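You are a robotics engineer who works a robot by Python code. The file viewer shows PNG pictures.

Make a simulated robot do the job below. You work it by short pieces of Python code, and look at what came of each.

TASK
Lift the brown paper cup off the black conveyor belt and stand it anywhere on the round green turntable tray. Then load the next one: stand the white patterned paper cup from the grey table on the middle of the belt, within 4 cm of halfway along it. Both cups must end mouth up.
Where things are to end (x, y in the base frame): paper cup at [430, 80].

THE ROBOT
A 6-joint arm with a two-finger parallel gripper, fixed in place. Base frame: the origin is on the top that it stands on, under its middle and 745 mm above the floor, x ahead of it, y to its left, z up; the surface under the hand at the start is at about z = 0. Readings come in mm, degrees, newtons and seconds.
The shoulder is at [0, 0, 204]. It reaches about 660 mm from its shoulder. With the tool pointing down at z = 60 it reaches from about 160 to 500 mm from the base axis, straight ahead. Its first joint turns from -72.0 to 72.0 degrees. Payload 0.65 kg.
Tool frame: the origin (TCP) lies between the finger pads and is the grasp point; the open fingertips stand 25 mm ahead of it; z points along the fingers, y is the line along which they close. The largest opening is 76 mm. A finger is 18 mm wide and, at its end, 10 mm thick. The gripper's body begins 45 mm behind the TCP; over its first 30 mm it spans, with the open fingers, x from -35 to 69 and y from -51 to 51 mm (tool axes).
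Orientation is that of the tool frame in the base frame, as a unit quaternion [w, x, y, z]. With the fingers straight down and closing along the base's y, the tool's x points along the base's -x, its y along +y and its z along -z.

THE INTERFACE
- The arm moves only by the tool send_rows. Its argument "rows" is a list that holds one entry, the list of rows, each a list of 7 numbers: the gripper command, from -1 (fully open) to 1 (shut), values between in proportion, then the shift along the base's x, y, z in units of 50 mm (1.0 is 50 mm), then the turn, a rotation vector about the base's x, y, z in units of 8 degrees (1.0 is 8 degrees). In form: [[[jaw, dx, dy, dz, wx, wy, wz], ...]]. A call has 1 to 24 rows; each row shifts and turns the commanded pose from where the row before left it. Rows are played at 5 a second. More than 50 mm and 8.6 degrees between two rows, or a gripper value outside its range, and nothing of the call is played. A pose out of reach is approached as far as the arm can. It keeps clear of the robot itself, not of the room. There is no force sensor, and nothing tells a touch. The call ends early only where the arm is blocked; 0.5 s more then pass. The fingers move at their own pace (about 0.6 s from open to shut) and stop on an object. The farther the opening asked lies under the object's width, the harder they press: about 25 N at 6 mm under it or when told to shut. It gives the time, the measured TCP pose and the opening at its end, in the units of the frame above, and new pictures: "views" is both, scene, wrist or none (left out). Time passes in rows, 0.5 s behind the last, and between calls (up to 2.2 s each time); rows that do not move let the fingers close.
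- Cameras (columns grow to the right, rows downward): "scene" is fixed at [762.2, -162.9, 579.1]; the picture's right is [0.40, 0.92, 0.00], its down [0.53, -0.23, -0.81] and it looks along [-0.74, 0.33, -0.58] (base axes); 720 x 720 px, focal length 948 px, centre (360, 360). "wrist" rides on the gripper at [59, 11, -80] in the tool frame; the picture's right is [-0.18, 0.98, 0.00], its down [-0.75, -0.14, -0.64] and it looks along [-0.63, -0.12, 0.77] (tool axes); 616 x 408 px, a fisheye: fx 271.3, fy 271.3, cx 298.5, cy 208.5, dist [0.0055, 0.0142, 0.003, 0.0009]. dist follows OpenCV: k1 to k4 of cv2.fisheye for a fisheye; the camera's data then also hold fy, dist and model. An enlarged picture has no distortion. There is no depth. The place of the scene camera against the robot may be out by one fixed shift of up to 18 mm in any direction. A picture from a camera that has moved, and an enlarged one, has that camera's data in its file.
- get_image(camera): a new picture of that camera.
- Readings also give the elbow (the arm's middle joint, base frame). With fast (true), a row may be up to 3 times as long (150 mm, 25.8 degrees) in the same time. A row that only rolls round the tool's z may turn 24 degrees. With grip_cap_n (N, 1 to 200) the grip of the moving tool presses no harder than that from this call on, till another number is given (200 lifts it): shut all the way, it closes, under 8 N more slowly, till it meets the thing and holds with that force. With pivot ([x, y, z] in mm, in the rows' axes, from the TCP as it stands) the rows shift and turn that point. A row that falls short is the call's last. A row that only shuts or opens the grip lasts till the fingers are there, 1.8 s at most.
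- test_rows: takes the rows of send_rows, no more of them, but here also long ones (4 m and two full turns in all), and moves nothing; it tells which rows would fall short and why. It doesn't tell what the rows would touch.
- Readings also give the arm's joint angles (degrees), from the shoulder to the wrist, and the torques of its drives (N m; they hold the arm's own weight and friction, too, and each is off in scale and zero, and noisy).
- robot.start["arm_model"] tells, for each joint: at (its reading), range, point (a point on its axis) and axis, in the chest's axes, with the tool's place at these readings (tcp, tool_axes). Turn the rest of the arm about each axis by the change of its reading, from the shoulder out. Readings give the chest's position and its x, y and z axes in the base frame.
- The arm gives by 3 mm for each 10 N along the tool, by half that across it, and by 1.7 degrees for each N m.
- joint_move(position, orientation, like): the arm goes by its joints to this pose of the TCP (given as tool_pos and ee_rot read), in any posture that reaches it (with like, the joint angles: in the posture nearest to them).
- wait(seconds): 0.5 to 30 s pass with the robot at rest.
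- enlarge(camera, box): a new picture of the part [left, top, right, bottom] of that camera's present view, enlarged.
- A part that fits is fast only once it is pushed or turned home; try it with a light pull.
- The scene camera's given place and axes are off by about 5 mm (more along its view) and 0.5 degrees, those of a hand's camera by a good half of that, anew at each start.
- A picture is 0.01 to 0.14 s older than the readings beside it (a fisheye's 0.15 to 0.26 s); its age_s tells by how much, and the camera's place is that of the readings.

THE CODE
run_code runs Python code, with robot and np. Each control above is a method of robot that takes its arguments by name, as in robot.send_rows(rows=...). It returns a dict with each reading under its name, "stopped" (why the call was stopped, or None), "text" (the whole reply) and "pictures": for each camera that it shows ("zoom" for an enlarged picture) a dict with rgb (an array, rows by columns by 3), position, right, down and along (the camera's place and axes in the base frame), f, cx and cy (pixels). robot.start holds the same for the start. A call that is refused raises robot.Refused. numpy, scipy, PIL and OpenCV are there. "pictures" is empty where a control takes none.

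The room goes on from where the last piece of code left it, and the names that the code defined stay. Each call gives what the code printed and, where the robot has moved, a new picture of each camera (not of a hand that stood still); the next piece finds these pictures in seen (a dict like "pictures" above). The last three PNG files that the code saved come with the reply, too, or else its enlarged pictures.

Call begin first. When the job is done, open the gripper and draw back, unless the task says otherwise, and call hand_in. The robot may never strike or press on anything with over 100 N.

Request:
begin()

```text
The code runs in /workdir/runs/start0.
clock: 0.0
tool_pos: [261.5, 124.6, 290.5]
ee_rot: [0.001, 0.0, 1.0, -0.001]
gripper_width: 75.9
joint angles: [-25.4, -1.2, 0.0, 74.7, 0.0, 90.0, 25.4]
joint torques: [0.03, -3.71, -0.53, -4.47, 0.03, 0.05, 0.0]
elbow: [-5.0, -0.7, 403.8]
chest position: [0.5, 0.2, 203.6]
chest axes: [[1.0, 0.0002, 0.0], [-0.0002, 1.0, 0.0], [0.0, 0.0, 1.0]]
at 0 s; pictures: scene, wrist
```

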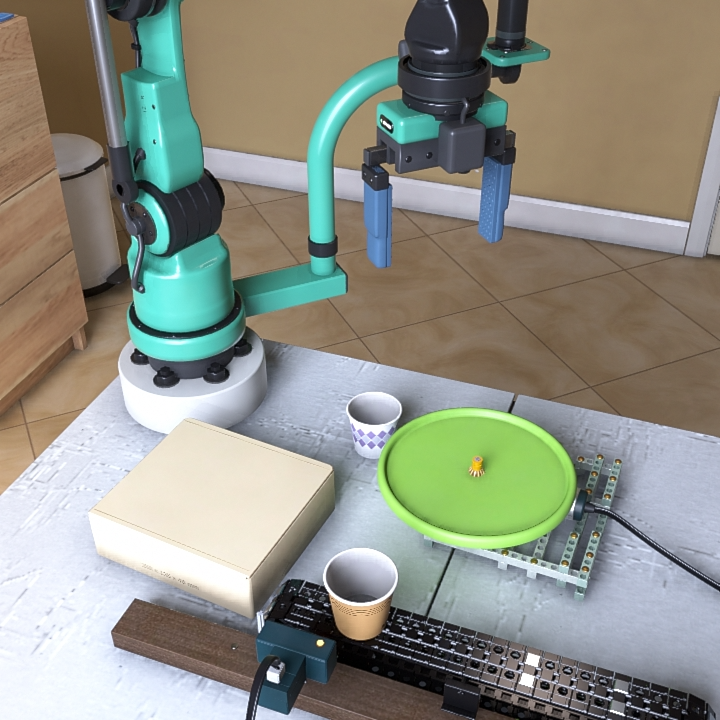

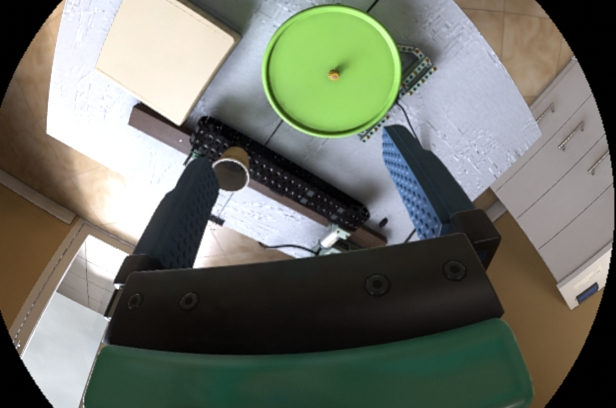

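```python
print(robot.start.keys())
for k,v in robot.start.items():
    if k!='pictures': print(k,v)
for k,v in robot.start['pictures'].items():
    print(k,{a:b for a,b in v.items() if a!='rgb'})
r=robot.enlarge(camera='scene',box=[230,480,470,720])
r=robot.enlarge(camera='scene',box=[320,340,640,660])
```

```text
dict_keys(['stopped', 'text', 'clock', 'tool_pos', 'ee_rot', 'gripper_width', 'joint angles', 'joint torques', 'elbow', 'chest position', 'chest axes', 'pictures', 'arm_model'])
stopped None
text clock: 0.0
tool_pos: [261.5, 124.6, 290.5]
ee_rot: [0.001, 0.0, 1.0, -0.001]
gripper_width: 75.9
joint angles: [-25.4, -1.2, 0.0, 74.7, 0.0, 90.0, 25.4]
joint torques: [0.03, -3.71, -0.53, -4.47, 0.03, 0.05, 0.0]
elbow: [-5.0, -0.7, 403.8]
chest position: [0.5, 0.2, 203.6]
chest axes: [[1.0, 0.0002, 0.0], [-0.0002, 1.0, 0.0], [0.0, 0.0, 1.0]]
clock 0.0
tool_pos [261.5, 124.6, 290.5]
ee_rot [0.001, 0.0, 1.0, -0.001]
gripper_width 75.9
joint angles [-25.4, -1.2, 0.0, 74.7, 0.0, 90.0, 25.4]
joint torques [0.03, -3.71, -0.53, -4.47, 0.03, 0.05, 0.0]
elbow [-5.0, -0.7, 403.8]
chest position [0.5, 0.2, 203.6]
chest axes [[1.0, 0.0002, 0.0], [-0.0002, 1.0, 0.0], [0.0, 0.0, 1.0]]
arm_model {'at': [-25.42, -1.22, 0.0, 74.73, -0.04, 89.95, 25.44], 'range': [[-69.0, 69.0], [-52.0, 84.0], [0.0, 0.0], [28.0, 167.0], [-164.0, 164.0], [-115.0, 115.0], [-172.0, 172.0]], 'point': [[0.0, 0.0, -104.0], [0.0, 0.0, 0.0], [-1.2, -0.5, 60.0], [-3.9, -1.8, 200.0], [170.4, 81.0, 252.7], [260.7, 123.9, 252.7], [260.8, 123.9, 193.7]], 'axis': [[0.0, 0.0, -1.0], [0.0, 0.0, 0.0], [0.0, 0.0, 0.0], [0.0, 0.0, 0.0], [0.9032, 0.4293, 0.0], [-0.4293, 0.9032, -0.0007], [0.0011, -0.0003, -1.0]], 'slides': [False, False, False, False, False, False, False], 'tcp': [260.9, 123.9, 86.7], 'tool_axes': [[-1.0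, 0.0003, -0.0011], [0.0003, 1.0, -0.0003], [0.0011, -0.0003, -1.0]]}
scene {'position': array([ 762.2, -162.9,  579.1]), 'right': array([0.4018, 0.9157, 0.    ]), 'down': array([ 0.5347, -0.2346, -0.8118]), 'along': array([-0.7434,  0.3262, -0.5839]), 'f': 947.5, 'cx': 360.0, 'cy': 360.0, 'age_s': 0.043}
wrist {'position': array([201.1, 135.3, 368.4]), 'right': array([ 1.841e-01,  9.829e-01, -1.000e-04]), 'down': array([ 0.7515, -0.1407,  0.6445]), 'along': array([ 0.6335, -0.1187, -0.7646]), 'f': 271.3, 'cx': 298.5, 'cy': 208.5, 'fy': 271.3, 'dist': array([0.0055, 0.0142, 0.003 , 0.0009]), 'model': 'fisheye', 'age_s': 0.224}
at 0 s; pictures: 002_zoom.png, 003_zoom.png
```

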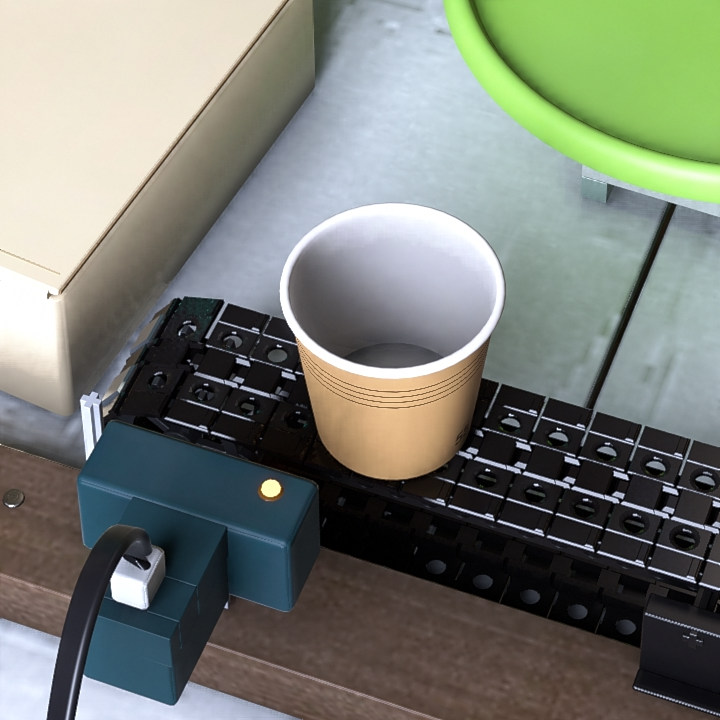

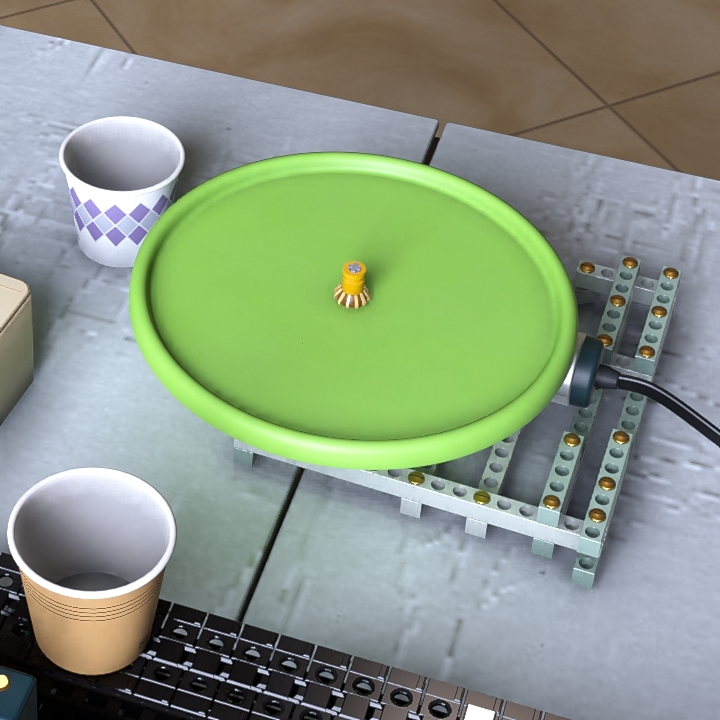

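```python
import cv2
from PIL import Image
from scipy.spatial.transform import Rotation as R
def ray(c,u,v):
    if c.get('model')=='fisheye':
        K=np.array([[c['f'],0,c['cx']],[0,c['fy'],c['cy']],[0,0,1.]])
        xd=(u-c['cx'])/c['f']; yd=(v-c['cy'])/c['fy']; td=np.hypot(xd,yd); k=c['dist']
        t=td
        for _ in range(30):
            f=t*(1+k[0]*t**2+k[1]*t**4+k[2]*t**6+k[3]*t**8)-td
            t-=f/(1+3*k[0]*t**2+5*k[1]*t**4+7*k[2]*t**6+9*k[3]*t**8)
        s=np.sin(t)/max(td,1e-9)
        d=xd*s*np.array(c['right'])+yd*s*np.array(c['down'])+np.cos(t)*np.array(c['along'])
    else:
        d=(u-c['cx'])/c['f']*np.array(c['right'])+(v-c['cy'])/c['f']*np.array(c['down'])+np.array(c['along'])
    return np.array(c['position'],float),d/np.linalg.norm(d)
def onz(c,u,v,z):
    p,d=ray(c,u,v); return p+d*(z-p[2])/d[2]
def proj(c,P):
    P=np.atleast_2d(P)-np.array(c['position'])
    x=P@np.array(c['right']);y=P@np.array(c['down']);z=P@np.array(c['along'])
    if c.get('model')=='fisheye':
        r=np.hypot(x,y);t=np.arctan2(r,z);k=c['dist']
        td=t*(1+k[0]*t**2+k[1]*t**4+k[2]*t**6+k[3]*t**8)
        return np.c_[c['cx']+c['f']*td*x/r,c['cy']+c['fy']*td*y/r]
    return np.c_[c['cx']+c['f']*x/z,c['cy']+c['f']*y/z]
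def tri(*obs):
    A=np.zeros((3,3));b=np.zeros(3);rs=[]
    for c,u,v in obs:
        p,d=ray(c,u,v);M=np.eye(3)-np.outer(d,d);A+=M;b+=M@p;rs.append((p,M))
    X=np.linalg.solve(A,b)
    return X.round(1),[round(float(np.linalg.norm(M@(X-p))),1) for p,M in rs]
S0=robot.start['pictures']['scene'];W0=robot.start['pictures']['wrist']
print('pin',tri((S0,477,459),(W0,334.5,75)))
print('brown rim',tri((S0,360.5,576),(W0,231,175)))
for z in (0,30,50,80,100): print(z,onz(S0,360.5,576,z),onz(S0,374,410,z))
r=robot.wait(seconds=2)
a=robot.get_image(camera='scene')['pictures']['scene']
d=np.abs(a['rgb'].astype(int)-S0['rgb'].astype(int)).sum(2)
Image.fromarray(np.clip(d*3,0,255).astype(np.uint8)).save('diff.png')
z=robot.enlarge(camera='wrist',box=[120,80,420,280])['pictures']['zoom']
Image.fromarray(z['rgb']).save('wz.png')
```

```text
pin (array([270.2, 160.2,  62.7]), [2.8, 2.8])
brown rim (array([364.5,  15. ,  85. ]), [2.8, 2.8])
0 [294.30992577  42.84571275   0.        ] [106.86378709 139.56797597   0.        ]
30 [318.54874847  32.18715399  30.        ] [140.81316783 123.89876638  30.        ]
50 [334.7079636   25.08144814  50.        ] [163.44608832 113.45262664  50.        ]
80 [358.94678631  14.42288937  80.        ] [197.39546906  97.78341704  80.        ]
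100 [375.10600144   7.31718353 100.        ] [220.02838956  87.33727731 100.        ]
at 2 s; pictures: scene, wrist, diff.png, wz.png
```

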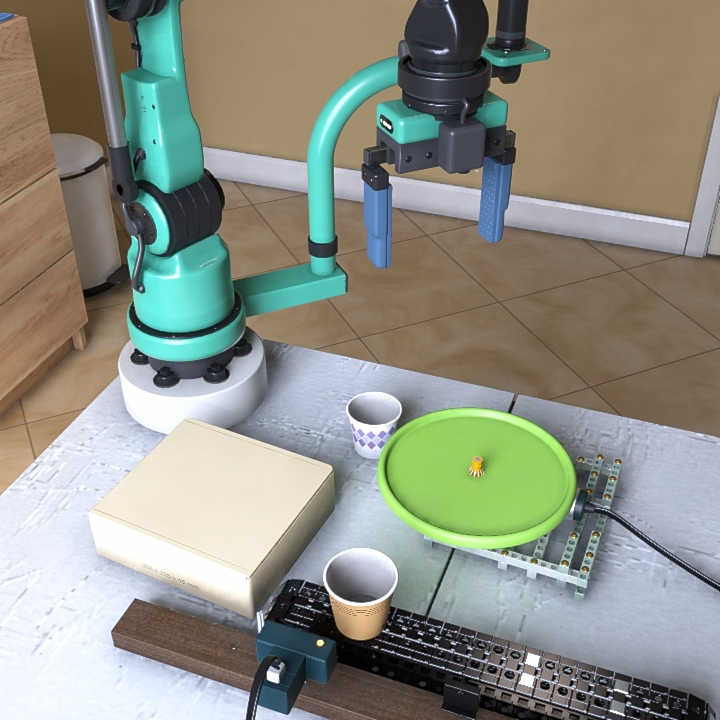

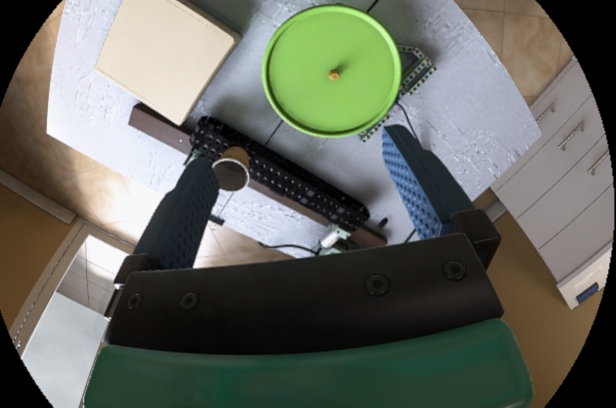

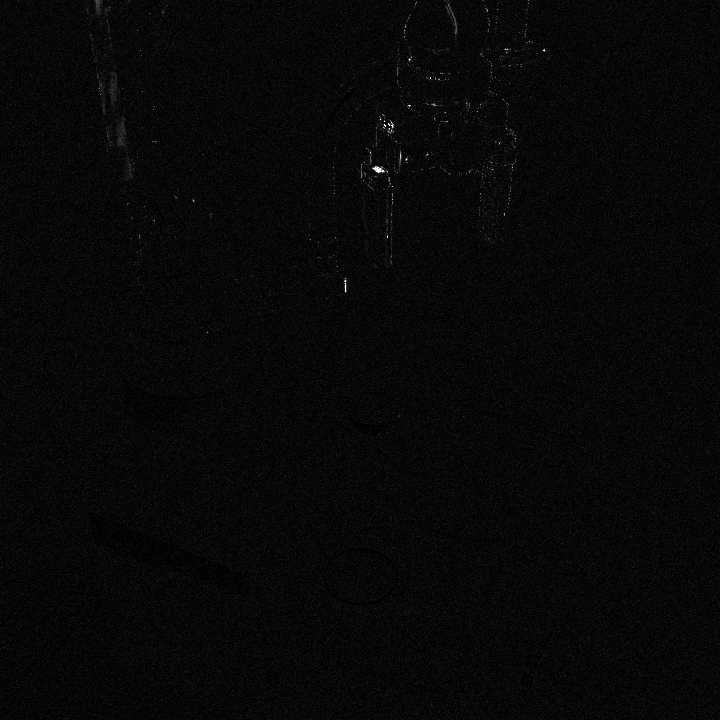

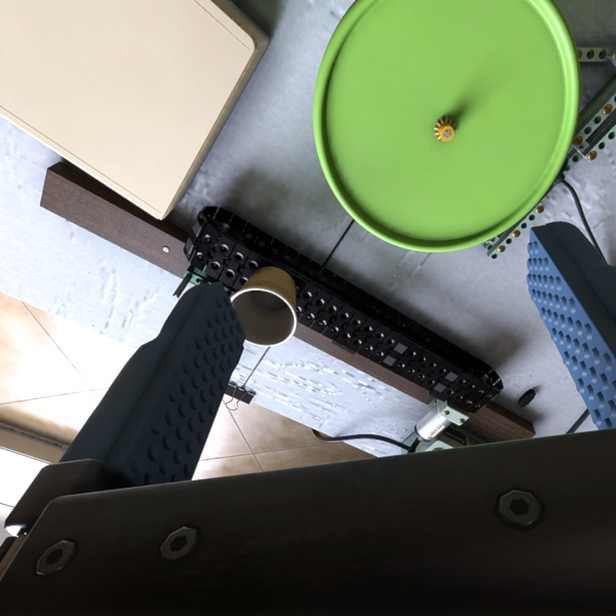

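```python
state={'pos':np.array(robot.start['tool_pos'],float),'q':robot.start['ee_rot'],'jaw':-1.0}
def rot(q): return R.from_quat([q[1],q[2],q[3],q[0]])
DOWN=R.from_matrix(np.array([[-1,0,0],[0,1,0],[0,0,-1.]]))
def ori(yaw=0,pitch=0): # yaw about base z; pitch>0: fingers lean to the yawed +x
    return R.from_euler('z',yaw,degrees=True)*R.from_euler('y',-pitch,degrees=True)*DOWN
cmd={'p':np.array([261.5,124.6,290.5]),'R':rot(robot.start['ee_rot']),'jaw':-1.0}
def mkrows(p,Rt=None,step=35,ang=7,jaw=None,hold=0):
    Rt=Rt if Rt is not None else cmd['R']
    jaw=cmd['jaw'] if jaw is None else jaw
    dp=np.array(p,float)-cmd['p']; dr=np.degrees((Rt*cmd['R'].inv()).as_rotvec())
    n=max(1,int(np.ceil(max(np.linalg.norm(dp)/step,np.linalg.norm(dr)/ang))))
    rows=[[jaw]+list(dp/n/50)+list(dr/n/8)]*n+[[jaw,0,0,0,0,0,0]]*hold
    return [[float(x) for x in r] for r in rows],Rt,jaw
def go(p,Rt=None,step=35,ang=7,jaw=None,hold=1,views='both',**kw):
    rows,Rt,jaw=mkrows(p,Rt,step,ang,jaw,hold)
    for i in range(0,len(rows),24):
        r=robot.send_rows(rows=[rows[i:i+24]],views=views if i+24>=len(rows) else 'none',**kw)
        if r['stopped']: break
    err=np.array(r['tool_pos'])-np.array(p); re=np.degrees((rot(r['ee_rot'])*Rt.inv()).as_rotvec())
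    print('at',r['tool_pos'],'err',err.round(1),'roterr',re.round(1),'w',r['gripper_width'],'J',r['joint angles'],'stopped',r['stopped'])
    if r['stopped'] or np.linalg.norm(err)>5:
        print(r['text']); cmd['p']=np.array(r['tool_pos'],float);cmd['R']=rot(r['ee_rot']);cmd['jaw']=jaw
        raise RuntimeError('move fell short')
    cmd['p']=np.array(p,float);cmd['R']=Rt;cmd['jaw']=jaw
    return r
def test(p,Rt=None):
    rows,_,_=mkrows(p,Rt,step=45,ang=8)
    print(robot.test_rows(rows=[rows[:24]])['text'])
def zoom(cam,box,name=None):
    z=robot.enlarge(camera=cam,box=[int(b) for b in box])['pictures']['zoom']
    if name: Image.fromarray(z['rgb']).save(name)
    return z
print(onz(W0,205,125,30),onz(W0,362,218,30))
r=go([350,70,220],ori(0),hold=2)
V1=r['pictures']
```

```text
[310.62240001 -15.73227066  30.        ] [522.42177869 185.78599102  30.        ]
at [349.9, 69.3, 218.7] err [-0.1 -0.7 -1.3] roterr [-0.1 -0.1  0. ] w 75.9 J [-11.2, 16.3, 0.0, 93.3, 0.0, 89.9, 11.2] stopped None
at 4 s; pictures: scene, wrist
```

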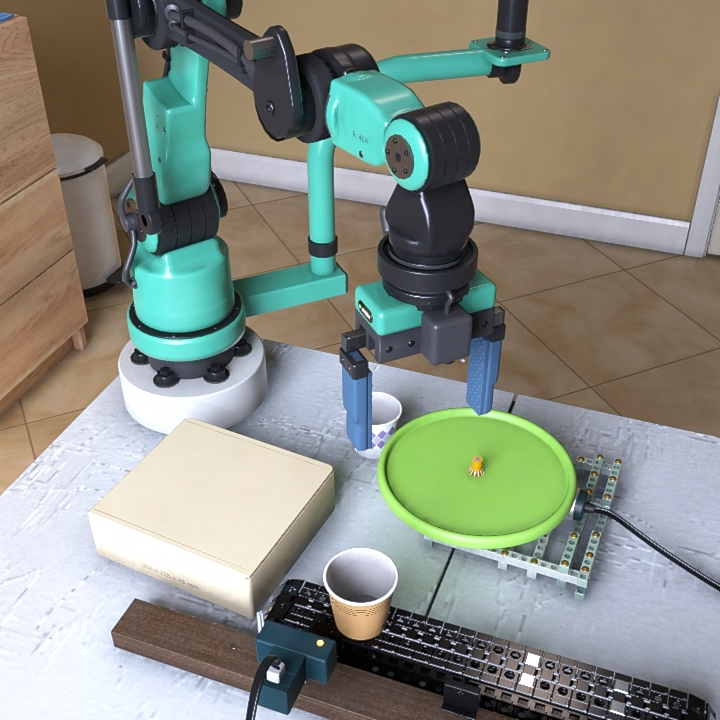

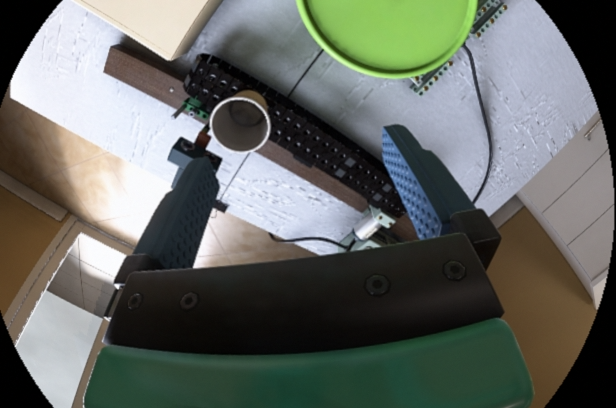

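```python
Z1a=zoom('wrist',[160,40,320,200],'z1a.png')
Z1b=zoom('wrist',[270,100,450,280],'z1b.png')
Z1s=zoom('scene',[480,560,720,720],'z1s.png')
print({a:b for a,b in Z1a.items() if a!='rgb'},Z1a['rgb'].shape,Z1s['rgb'].shape)
```

```text
{'position': array([289.7,  79.2, 296.4]), 'right': array([ 1.831e-01,  9.831e-01, -6.000e-04]), 'down': array([ 0.7522, -0.1396,  0.644 ]), 'along': array([ 0.633 , -0.1183, -0.7651]), 'f': 813.2, 'cx': 534.5, 'cy': 641.4, 'age_s': 0.226} (616, 616, 3) (720, 720, 3)
at 4 s; pictures: z1a.png, z1b.png, z1s.png
```

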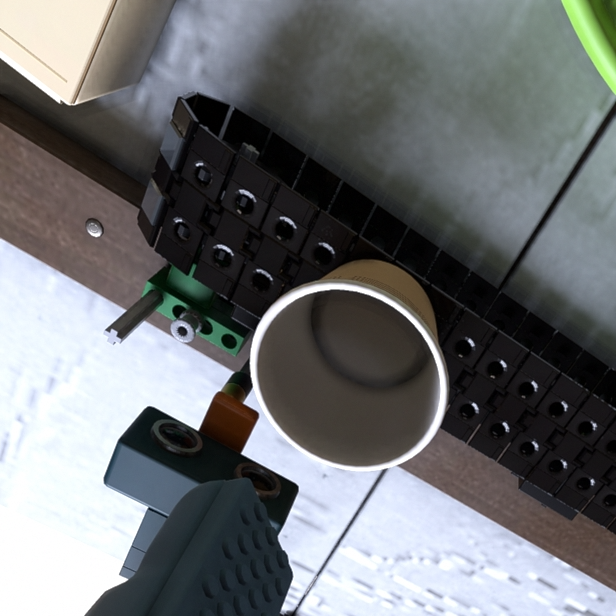

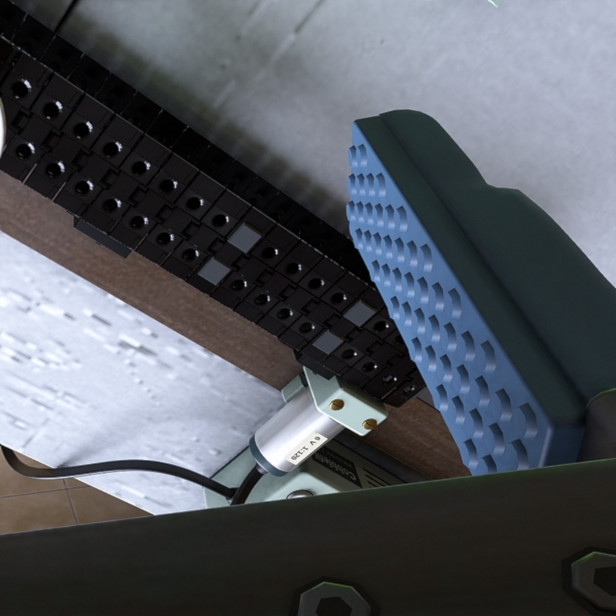

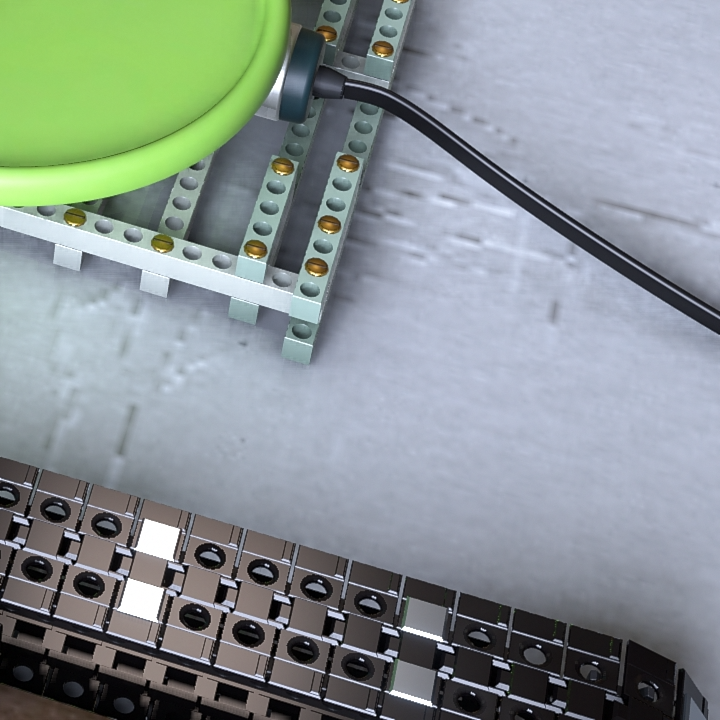

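```python
r=go([440,100,190],ori(0),hold=2)
V2=r['pictures']
Z2a=zoom('wrist',[90,0,290,200],'z2a.png')
Z2b=zoom('wrist',[240,20,440,220],'z2b.png')
```

```text
at [439.2, 97.8, 188.8] err [-0.8 -2.2 -1.2] roterr [-0.1  0.   0. ] w 75.9 J [-12.6, 49.2, 0.0, 84.1, 0.0, 90.0, 12.6] stopped None
at 5 s; pictures: scene, wrist, z2a.png, z2b.png
```

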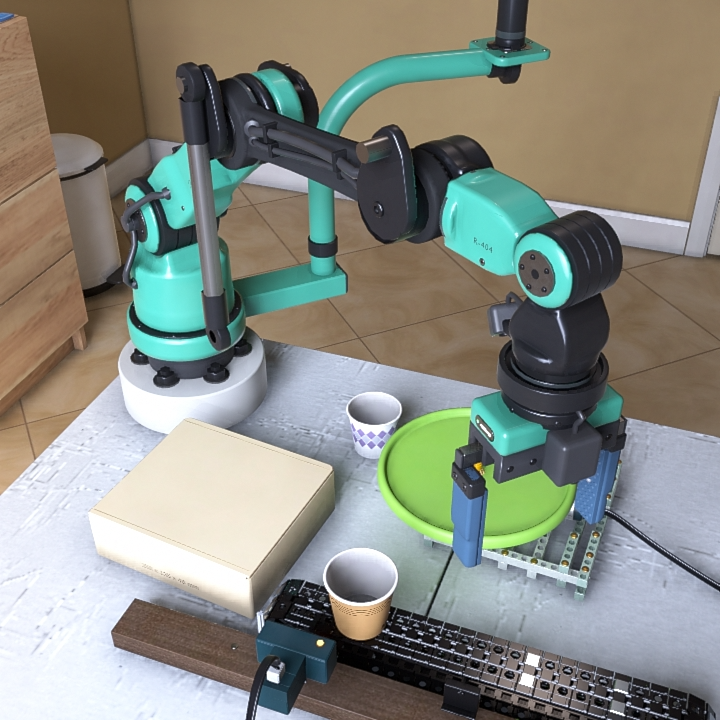

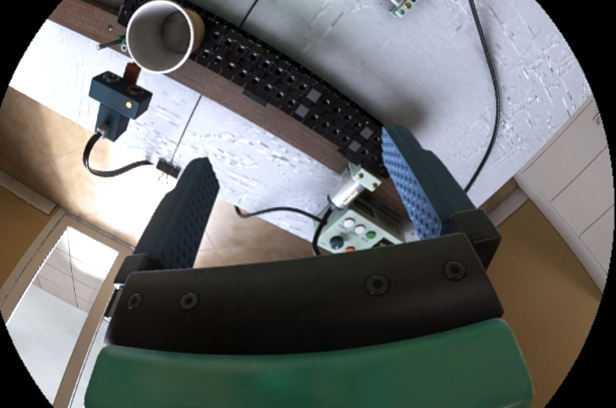

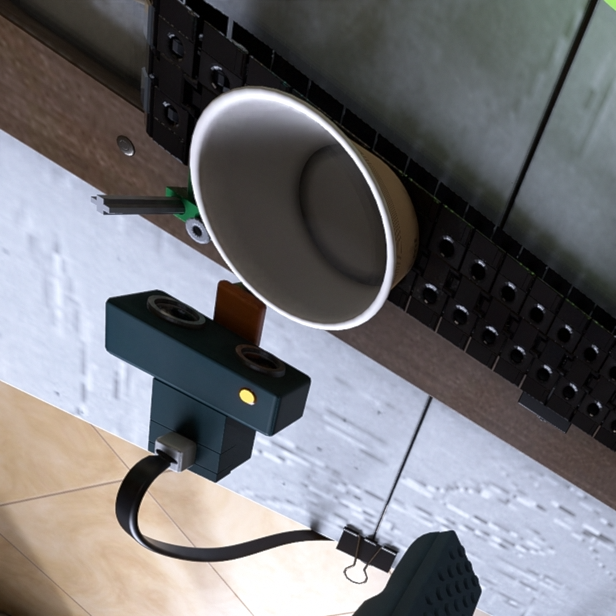

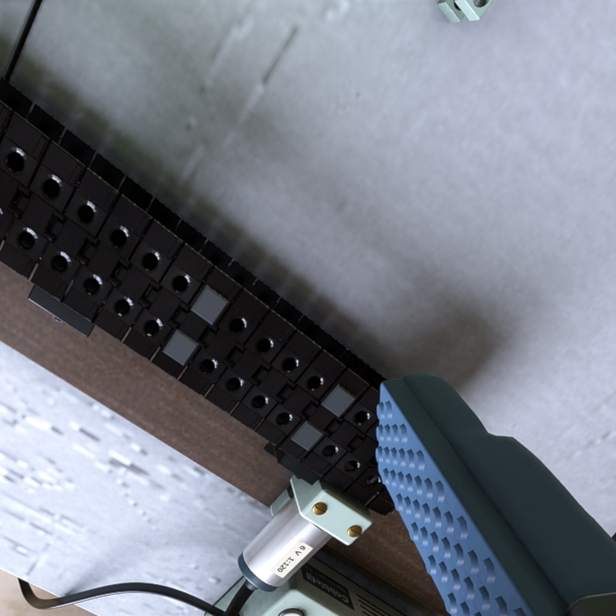

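```python
marks={'A1':((244.5,237),(209,304),(159,537)),'A2':((214,271),(180.5,347.5),(140.5,599)),'B1':((359,314),(338,401),(424.5,620)),'B2':((327.5,343),(306.5,437),(412,683))}
for k,(a,b,c) in marks.items():
    print(k,tri((Z1b,*a),(Z2b,*b)),tri((Z1b,*a),(Z2b,*b),(Z1s,*c)))
print('screw',tri((Z1a,94.5,228),(Z2a,126,146)),tri((Z1a,94.5,228),(Z2a,126,146),(S0,230+14/3,480+498/3)))
print('led',tri((Z2a,248,396),(S0,230+271/3,480+488.5/3)))
print('axle',tri((Z1a,113,336),(Z2a,101,204)))
r=go([300,100,200],ori(0),views='none')
r=go([215,100,200],ori(0),hold=2)
V3=r['pictures']
```

```text
A1 (array([445.5, 109. ,  40.8]), [1.3, 1.3]) (array([443.5, 107.5,  43.5]), [0.7, 2.9, 3.1])
A2 (array([458.4,  96.9,  40.2]), [1.4, 1.4]) (array([455.9,  95.4,  43.4]), [0.9, 3.1, 3.4])
B1 (array([487.5, 151. ,  42.4]), [1.3, 1.3]) (array([485.2, 148.9,  44.6]), [0.7, 2.9, 3.3])
B2 (array([500.7, 139.1,  41.3]), [1.2, 1.2]) (array([497.3, 136.8,  44.9]), [0.6, 3.0, 3.3])
screw (array([328.6, -70.5,  11.2]), [1.5, 1.5]) (array([328.3, -70.6,  11.7]), [1.4, 1.7, 0.8])
led (array([402.2, -30.8,  81.5]), [1.8, 1.8])
axle (array([348.4, -53.3,  61.9]), [1.5, 1.5])
at [298.2, 99.2, 199.2] err [-1.8 -0.8 -0.8] roterr [-0.1 -0.2  0. ] w 75.9 J [-18.6, 5.0, 0.0, 101.0, -0.1, 89.8, 18.6] stopped None
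at [214.3, 98.2, 199.6] err [-0.7 -1.8 -0.4] roterr [-0.1 -0.1  0. ] w 75.9 J [-24.9, -18.3, 0.0, 97.9, -0.1, 89.9, 25.0] stopped None
at 7 s; pictures: scene, wrist
```

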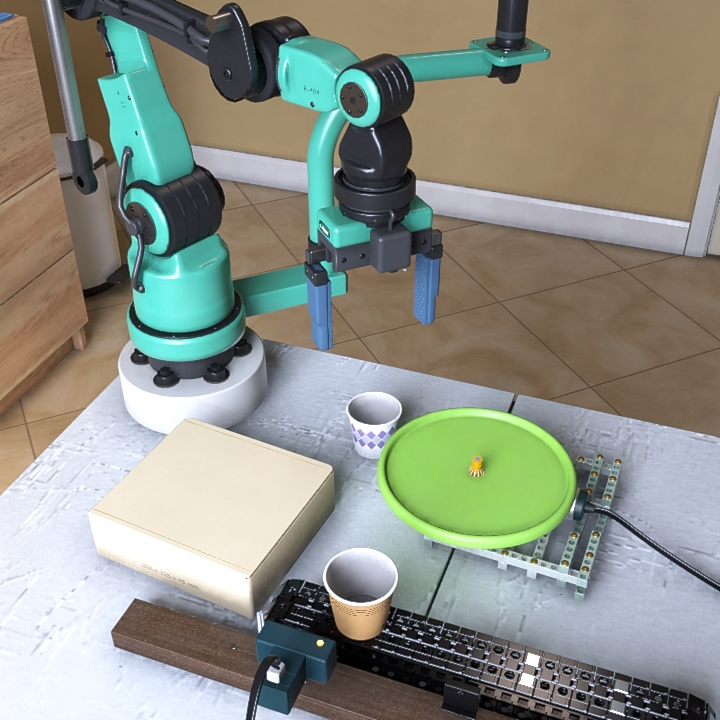

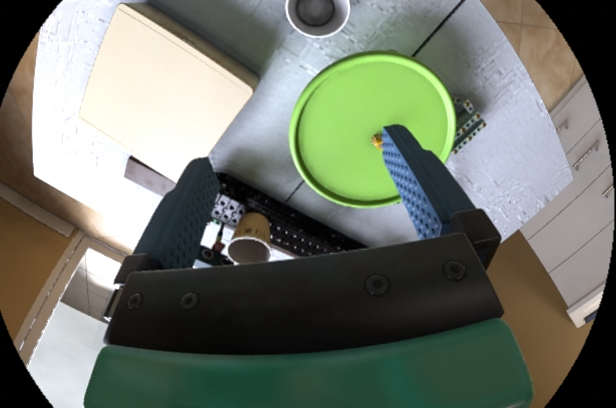

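```python
Z3a=zoom('wrist',[250,0,390,140],'z3a.png')
r=go([180,100,170],ori(0),hold=2)
V4=r['pictures']
Z4a=zoom('wrist',[240,0,400,160],'z4a.png')
Z4s=zoom('scene',[315,365,435,485],'z4s.png')
```

```text
at [179.1, 98.2, 170.1] err [-0.9 -1.8  0.1] roterr [-0.1 -0.1  0. ] w 75.9 J [-29.0, -27.0, 0.0, 103.1, -0.1, 89.9, 29.0] stopped None
at 8 s; pictures: scene, wrist, z3a.png, z4a.png, z4s.png
```

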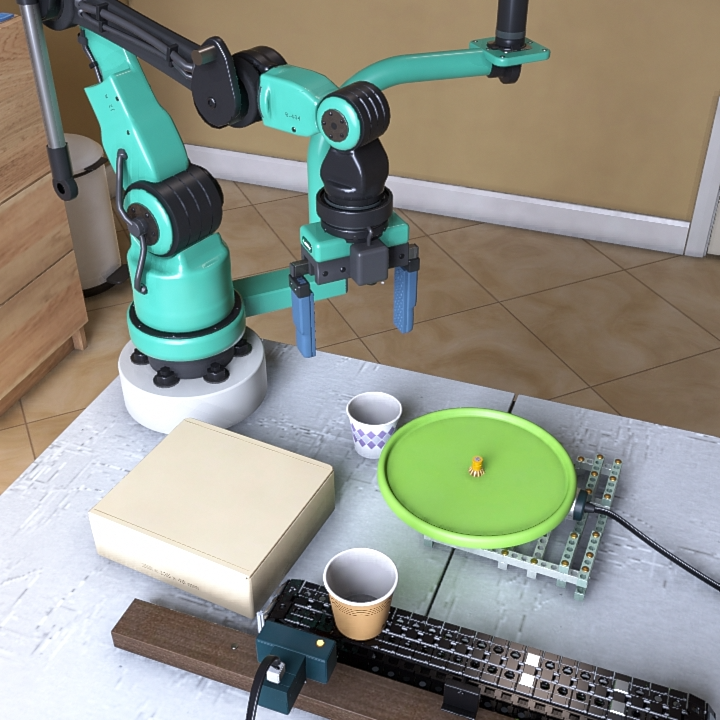

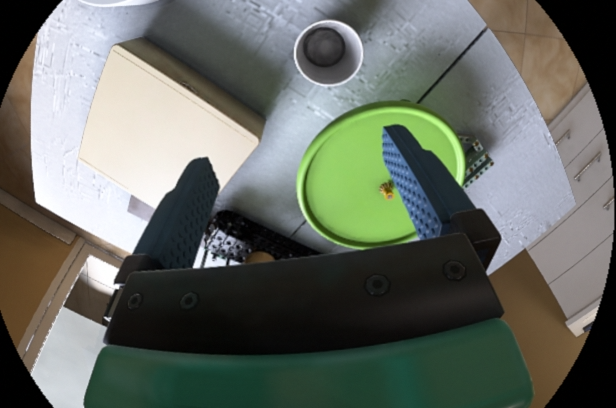

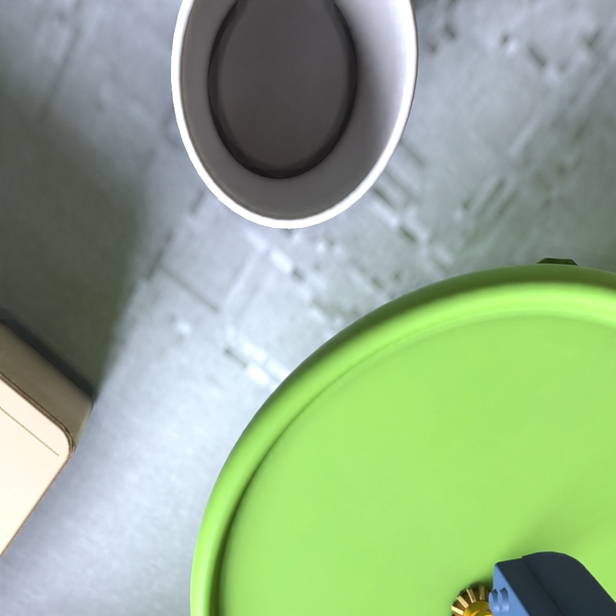

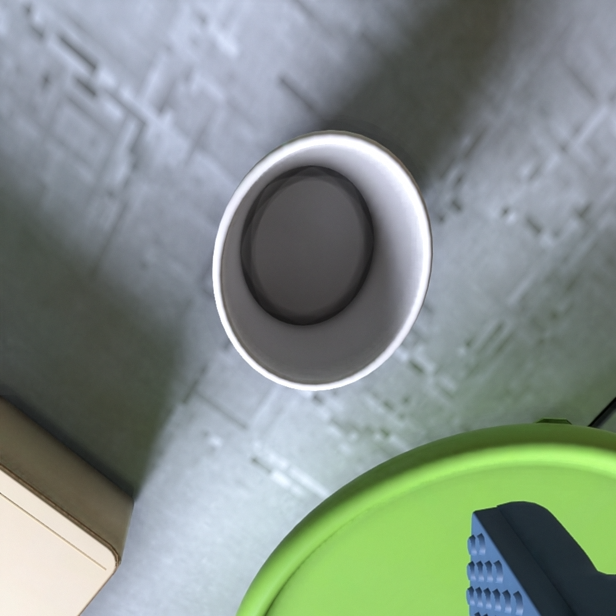

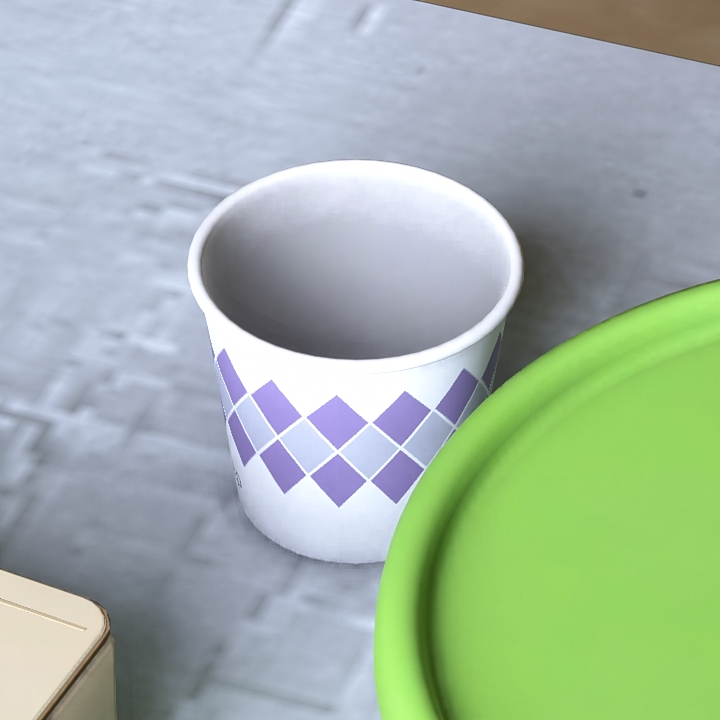

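```python
r=go([260,110,210],ori(0),views='none')
r=go([385,50,190],ori(-45),hold=3)
V5=r['pictures']
Z5a=zoom('wrist',[150,10,350,210],'z5a.png')
Z5b=zoom('wrist',[330,10,530,210],'z5b.png')
```

```text
at [260.9, 108.3, 210.4] err [ 0.9 -1.7  0.4] roterr [0.  0.1 0. ] w 75.9 J [-22.7, -4.5, 0.0, 97.7, 0.0, 90.1, 22.6] stopped None
at [384.3, 48.6, 189.9] err [-0.7 -1.4 -0.1] roterr [ 0.1  0.2 -0.2] w 75.9 J [-7.3, 26.8, 0.0, 98.1, 0.1, 90.2, 52.4] stopped None
at 11 s; pictures: scene, wrist, z5a.png, z5b.png
```

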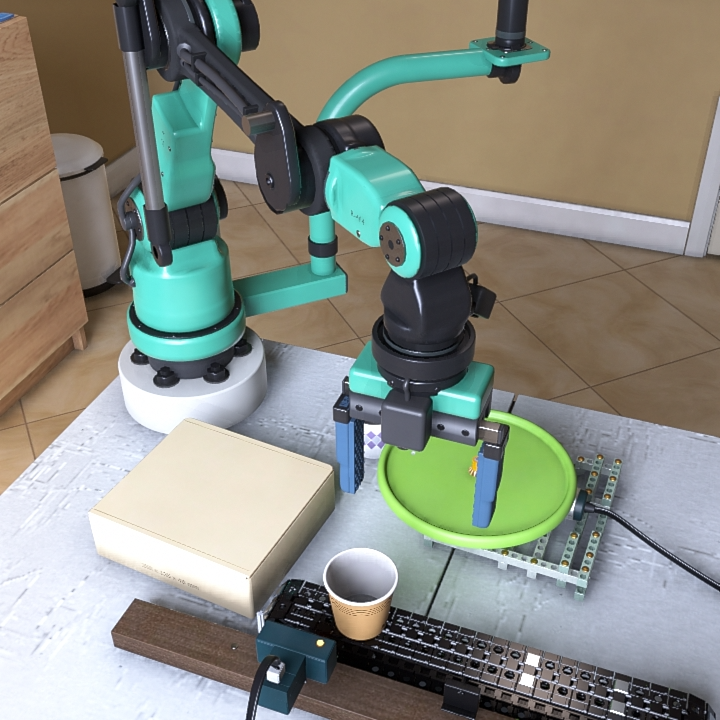

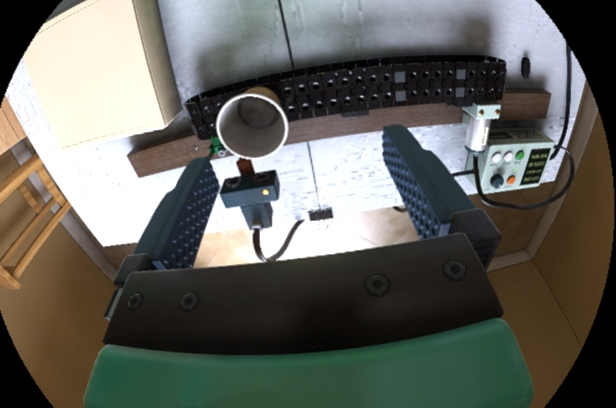

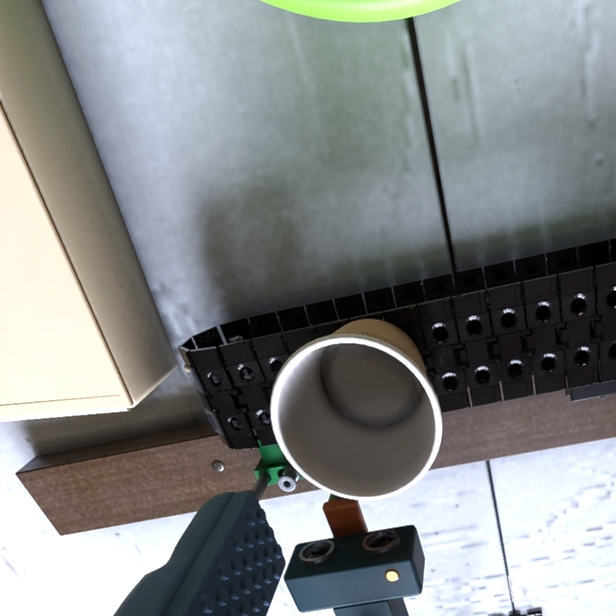

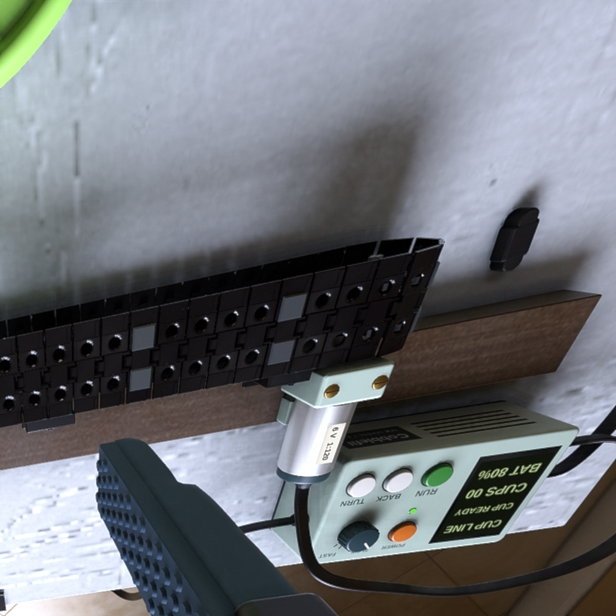

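```python
r=go([385,20,200],ori(60),hold=3)
V6=r['pictures']
Z6a=zoom('wrist',[170,0,370,200],'z6a.png')
Z6b=zoom('wrist',[150,80,350,280],'z6b.png')
```

```text
at [384.8, 19.1, 198.9] err [-0.2 -0.9 -1.1] roterr [-0.   0.3  0.2] w 75.9 J [-2.8, 25.7, 0.0, 95.4, -0.1, 90.2, -57.2] stopped None
at 15 s; pictures: scene, wrist, z6a.png, z6b.png
```

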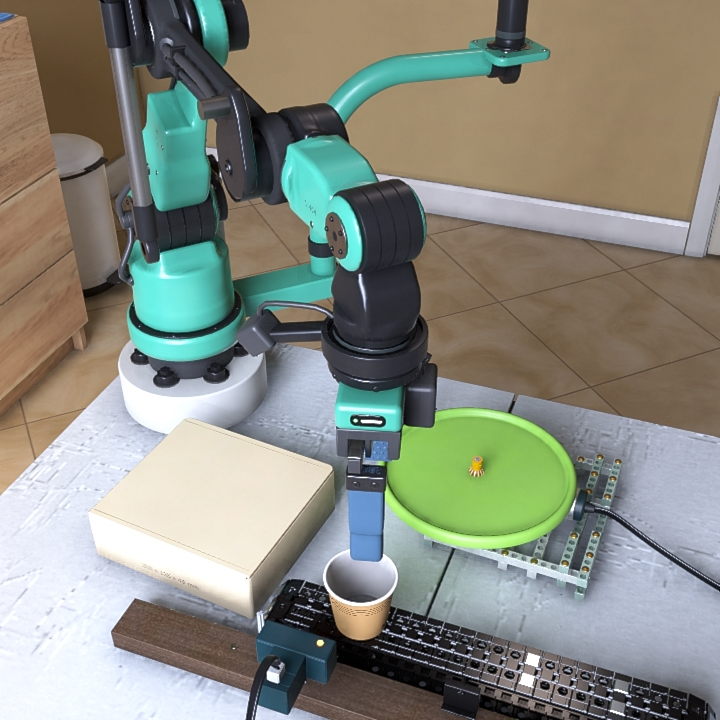

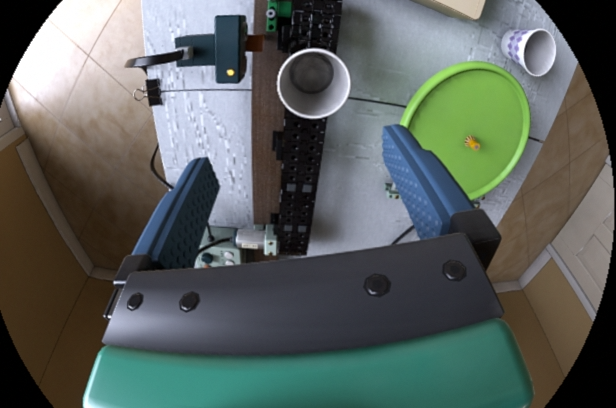

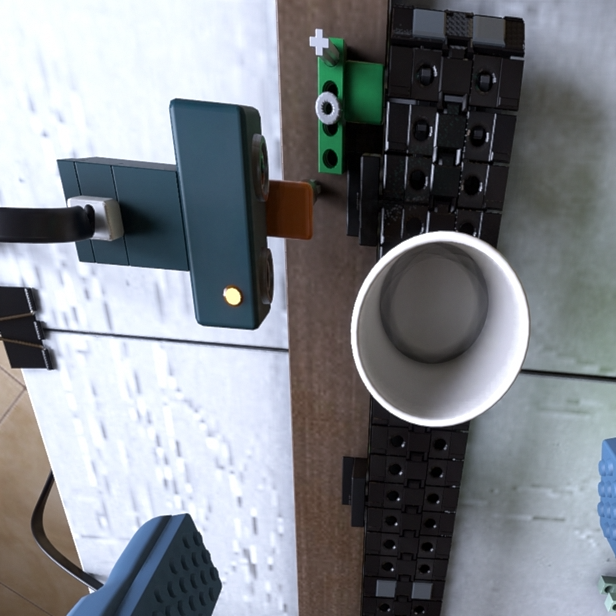

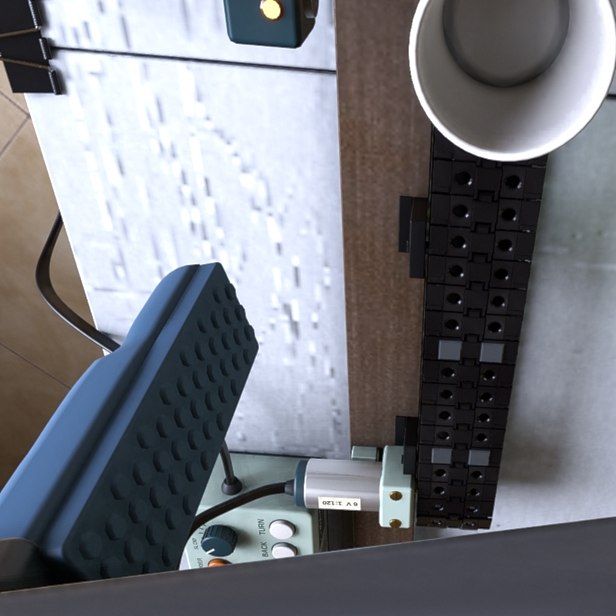

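```python
from scipy.optimize import least_squares
from scipy.ndimage import map_coordinates, gaussian_filter
wz=z
Zbs=zoom('scene',[300,525,420,645])
obs={'A1':[(Z1b,244.5,237),(Z2b,209,304),(Z1s,159,537),(Z5b,144,336),(Z6b,492,352)],
'A2':[(Z1b,214,271),(Z2b,180.5,347.5),(Z1s,140.5,599),(Z5b,140,378),(Z6b,450,350)],
'B1':[(Z1b,359,314),(Z2b,338,401),(Z1s,424.5,620),(Z5b,291.5,307),(Z6b,479.5,457)],
'B2':[(Z1b,327.5,343),(Z2b,306.5,437),(Z1s,412,683),(Z5b,280,353),(Z6b,441,456)],
'led':[(Z2a,248,396),(Z5a,392,576),(Z6a,232.5,296),(S0,320.3,642.8)],
'screw':[(Z1a,94.5,228),(Z2a,126,146),(Z5a,219,466),(S0,234.7,646),(wz,166,250)],
'axle':[(Z1a,113,336),(Z2a,101,204),(Z6a,319,42)],
'M1':[(Z1b,338,405),(Z2b,320,509),(Z5b,332,391),(Z6b,395.5,496)],
'M2':[(Z1b,369.5,424.5),(Z2b,355.5,531),(Z5b,380,381.5),(Z6b,395,524)],
'pin':[(S0,477.3,458.7),(wz,447,134),(V6['wrist'],476,146)]}
def isscene(c): return abs(c['position'][0]-762.2)<0.5
def corr(c,x):
    x=x[6:12] if isscene(c) else x[:6]
    M=np.array([c['right'],c['down'],c['along']]).T
    c2=dict(c); c2['position']=np.array(c['position'])+M@x[:3]
    M2=M@R.from_rotvec(np.radians(x[3:6])).as_matrix()
    c2['right'],c2['down'],c2['along']=M2.T
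    return c2
names=list(obs)
def res(x):
    out=list(x[:3]/3)+list(x[3:6]/0.3)+list(x[6:9]/10)+list(x[9:12]/0.5)
    for i,k in enumerate(names):
        X=x[12+3*i:15+3*i]
        for c,u,v in obs[k]:
            p,d=ray(corr(c,x),u,v); e=(X-p)-d*(d@(X-p)); out+=list(e/0.6)
    return np.array(out)
x0=np.r_[np.zeros(12),np.concatenate([tri(*obs[k])[0] for k in names])]
s=least_squares(res,x0);CAL=s.x[:12]
print(CAL.round(2),np.sqrt(np.mean(s.fun[12:]**2))*0.6)
for k in names: print(k,tri(*[(corr(c,CAL),u,v) for c,u,v in obs[k]]),tri(*obs[k]))
```

```text
[  0.79   3.61   2.29   0.6    0.29  -0.17   6.89  -1.47 -13.08   0.03
   0.03   0.47] 0.5408400170904789
A1 (array([447. , 111.1,  39.8]), [1.6, 0.6, 0.3, 1.1, 0.5]) (array([444.1, 108.4,  42.6]), [1.1, 1.9, 4.0, 3.9, 2.7])
A2 (array([459.4,  98.8,  39.8]), [1.5, 0.9, 0.2, 1.1, 0.4]) (array([456.4,  96.2,  42.6]), [1.2, 2.2, 4.3, 3.7, 2.5])
B1 (array([489.7, 153.7,  39.3]), [1.7, 0.7, 0.1, 1.1, 1.0]) (array([485.7, 149.9,  43.8]), [1.0, 2.1, 4.1, 4.0, 2.5])
B2 (array([502.1, 141.2,  39.8]), [1.3, 0.8, 0.2, 0.8, 0.6]) (array([498. , 137.6,  44.2]), [0.7, 2.2, 4.1, 3.7, 2.9])
led (array([405.7, -28.2,  82.7]), [1.2, 1.1, 0.3, 0.1]) (array([403.2, -30.5,  82. ]), [1.4, 1.0, 1.9, 2.5])
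screw (array([331. , -68.2,  13. ]), [1.3, 0.9, 1.4, 0.4, 0.8]) (array([328.4, -70. ,  12.5]), [1.3, 1.7, 2.4, 1.1, 2.1])
axle (array([350.8, -51.5,  62.9]), [1.2, 1.0, 0.9]) (array([348.8, -53.7,  61.3]), [1.3, 1.7, 0.6])
M1 (array([535.4, 145.5,  41.6]), [1.2, 0.3, 0.8, 0.7]) (array([536.7, 144.6,  39.7]), [1.9, 0.9, 2.5, 1.4])
M2 (array([549.4, 159.8,  41.7]), [1.7, 0.5, 1.1, 0.5]) (array([551. , 159. ,  39.9]), [2.4, 1.0, 2.8, 1.7])
pin (array([274.2, 164.1,  63.9]), [0.2, 0.8, 0.9]) (array([273.1, 160. ,  64.9]), [3.9, 2.9, 1.6])
at 15 s; pictures: 034_zoom.png
```

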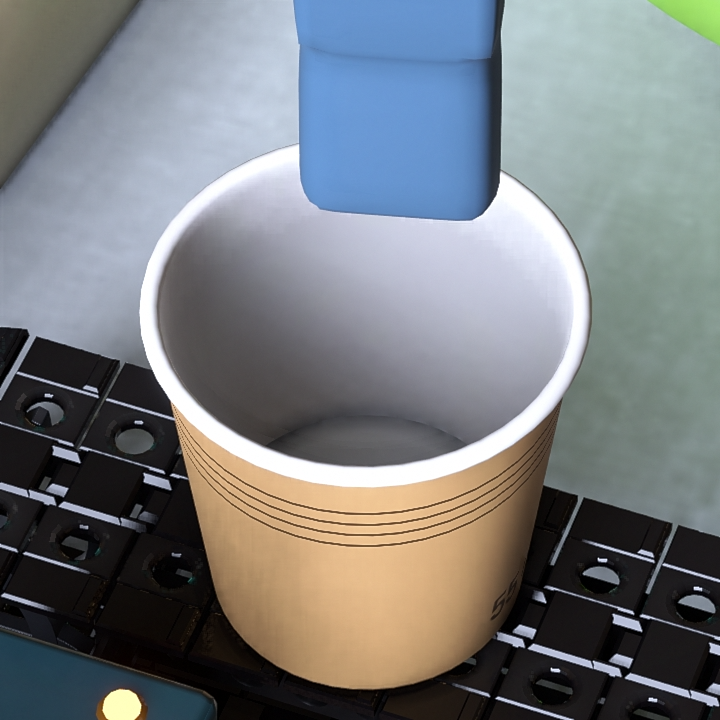

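```python
th=np.linspace(0,2*np.pi,720)
def circ(x): return np.c_[x[0]+x[3]*np.cos(th),x[1]+x[3]*np.sin(th),x[2]+0*th]
def fitc(ob,x0,fix={}):
    def f(x):
        x=x.copy()
        for k,v in fix.items(): x[k]=v
        o=[]
        for c,e in ob:
            c=corr(c,CAL);p=proj(c,circ(x));m=[p[:,0].min(),p[:,0].max(),p[:,1].min(),p[:,1].max()]
            sc=np.linalg.norm(c['position']-x[:3])/c['f']
            o+=[(a-b)*sc for a,b in zip(m,e) if b is not None]
        return o
    s=least_squares(f,np.array(x0,float),diff_step=1e-4);x=s.x
    for k,v in fix.items(): x[k]=v
    print(x.round(1),np.round(s.fun,1));return x
BR=fitc([(Z1a,(250,449,280,471)),(Z2a,(189,396,87,330)),(Z5a,(270.5,443,335,499.5)),(Z6a,(351,529.5,231,428)),(Zbs,(140,591.5,None,486))],[365,15,85,25])
WH=fitc([(Z4a,(213,432,134,390.5)),(Z3a,(171.5,417,None,228.5)),(Z4s,(188,523,159,372))],[165,113,50,25])
TR=fitc([(wz,(313,580,None,252)),(S0,(377.5,577.5,407.5,549)),(W0,(262,402,4.5,138)),(V3['wrist'],(289,457,51,209))],[274,164,50,75])
print('brown base',fitc([(Zbs,(None,None,None,690))],[BR[0],BR[1],40,18],{0:BR[0],1:BR[1],2:39.8}))
print('white base',fitc([(Z4s,(None,None,None,563))],[WH[0],WH[1],1,18],{0:WH[0],1:WH[1],2:0}))
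C=lambda c:corr(c,CAL)
for nm,c,u,v,zz in [('near end',Z6a,392,8,36),('near end',Z6a,524,18,36),('far',Z5b,443,241,36),('far',Z5b,404,348,36),('edge',Z6b,432,160,40),('edge',Z6b,547,160,40),('edge',Z6b,418,500,40),('edge',Z6b,494,500,40)]:
    print(nm,onz(C(c),u,v,zz).round(1))
print('box corners',tri((C(S0),332,467),(C(V4['wrist']),262,139)),tri((C(S0),250,577),(C(Z1a),72,104)),tri((C(S0),188,419),(C(V4['wrist']),113,45)))
```

```text
[367.7  17.6  86.2  26. ] [ 1.1  1.  -1.3 -0.8 -0.8 -1.5 -0.9 -0.2  2.   1.2  0.2  0.2 -1.4 -1.2
  0.3 -0.4  0.1  0.3 -0.3]
[150.7 128.3  38.9  26. ] [ 0.  -0.4 -0.7 -0.4  0.1 -1.   0.9  0.7  1.  -0.1 -0.4]
[275.3 164.8  49.7  83.4] [-0.3  1.2  0.9  0.   1.3  1.8 -2.3 -0.4  0.5 -0.9  0.7 -0.5 -2.7  0.6
 -1.6]
[367.7  17.6  39.8  17.8] [-0.]
brown base [367.74031267  17.63577569  39.8         17.76267987]
[150.7 128.3   0.   26. ] [0.]
white base [150.68989347 128.31450736   0.          25.97404489]
near end [329.9 -46.5  36. ]
near end [302.7 -21.   36. ]
far [519.5 202.4  36. ]
far [548.3 175.6  36. ]
edge [412.1  35.8  40. ]
edge [382.4  61.   40. ]
edge [529.4 155.5  40. ]
edge [501.2 179.6  40. ]
box corners (array([210.9,  61.5,  40.9]), [1.4, 1.4]) (array([299.3, -43.8,  43.1]), [0.6, 0.6]) (array([ 95.7, -35.6,  42.1]), [1.6, 1.6])
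at 15 s; pictures: none, as the robot has not moved
```

```python
def toolpose(w):
    # recover the tool pose from the wrist camera data
    M=np.array([w['right'],w['down'],w['along']]).T
    M0=np.array([W0['right'],W0['down'],W0['along']]).T
    R0=rot(robot.start['ee_rot']).as_matrix()
    Rt=M@M0.T@R0
    off=R0.T@(W0['position']-np.array(robot.start['tool_pos']))
    return w['position']-Rt@off,Rt
ims=[]
for V in [robot.start['pictures'],V1,V2,V4,V5,V6]:
    p,Rt=toolpose(V['wrist']); print(p.round(1))
    c=V['scene'];ctr=proj(c,p+Rt@[0,0,5])[0];k=3;h=100
    x0,y0=int(ctr[0]-h),int(ctr[1]-h*0.6)
    im=np.array(Image.fromarray(c['rgb']).crop((x0,y0,x0+2*h,y0+int(1.2*h))).resize((2*h*k,int(1.2*h)*k),Image.BICUBIC))
    for cc,col in ((c,(255,0,0)),(C(c),(255,255,0))):
        for s_ in (-1,1):
            P=np.array([[-9,38*s_,25],[9,38*s_,25],[9,48*s_,25],[-9,48*s_,25]])@Rt.T+p
            q=((proj(cc,P)-[x0,y0])*k).astype(np.int32)
            cv2.polylines(im,[q],True,col,1)
    ims.append(im)
Image.fromarray(np.vstack([np.hstack(ims[i:i+2]) for i in (0,2,4)])).save('fing.png')
# table features
sift=cv2.SIFT_create(contrastThreshold=0.01)
def match(a,b):
    ka,da=sift.detectAndCompute(cv2.cvtColor(a['rgb'],cv2.COLOR_RGB2GRAY),None);kb,db=sift.detectAndCompute(cv2.cvtColor(b['rgb'],cv2.COLOR_RGB2GRAY),None)
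    return [(ka[m.queryIdx].pt,kb[m.trainIdx].pt) for m,n in cv2.BFMatcher().knnMatch(da,db,k=2) if m.distance<0.7*n.distance]
for a,b in ((Z3a,Z4a),(Z1b,Z2b),(Z1a,Z2a),(Z5a,Z1a),(Z6a,Z2a)):
    T=[tri((C(a),*p),(C(b),*q)) for p,q in match(a,b)]
    T=[t for t in T if t[1][0]<3 and abs(t[0][2])<12]
    if T: print(len(T),np.median([t[0] for t in T],0),np.median([t[1][0] for t in T]))
```

```text
[261.5 124.6 290.5]
[350.   68.5 218.4]
[439.1  99.  188.3]
[178.1  99.1 171.4]
[383.9  49.5 189.1]
[384.   19.7 198.9]
134 [183.4  113.55  -2.  ] 0.2
265 [509.4  61.8  -8.6] 0.8
243 [472.   -0.9  -8. ] 0.9
72 [457.7   13.4   -4.95] 1.0
133 [474.   31.5  -8.3] 0.2
at 15 s; pictures: fing.png
```

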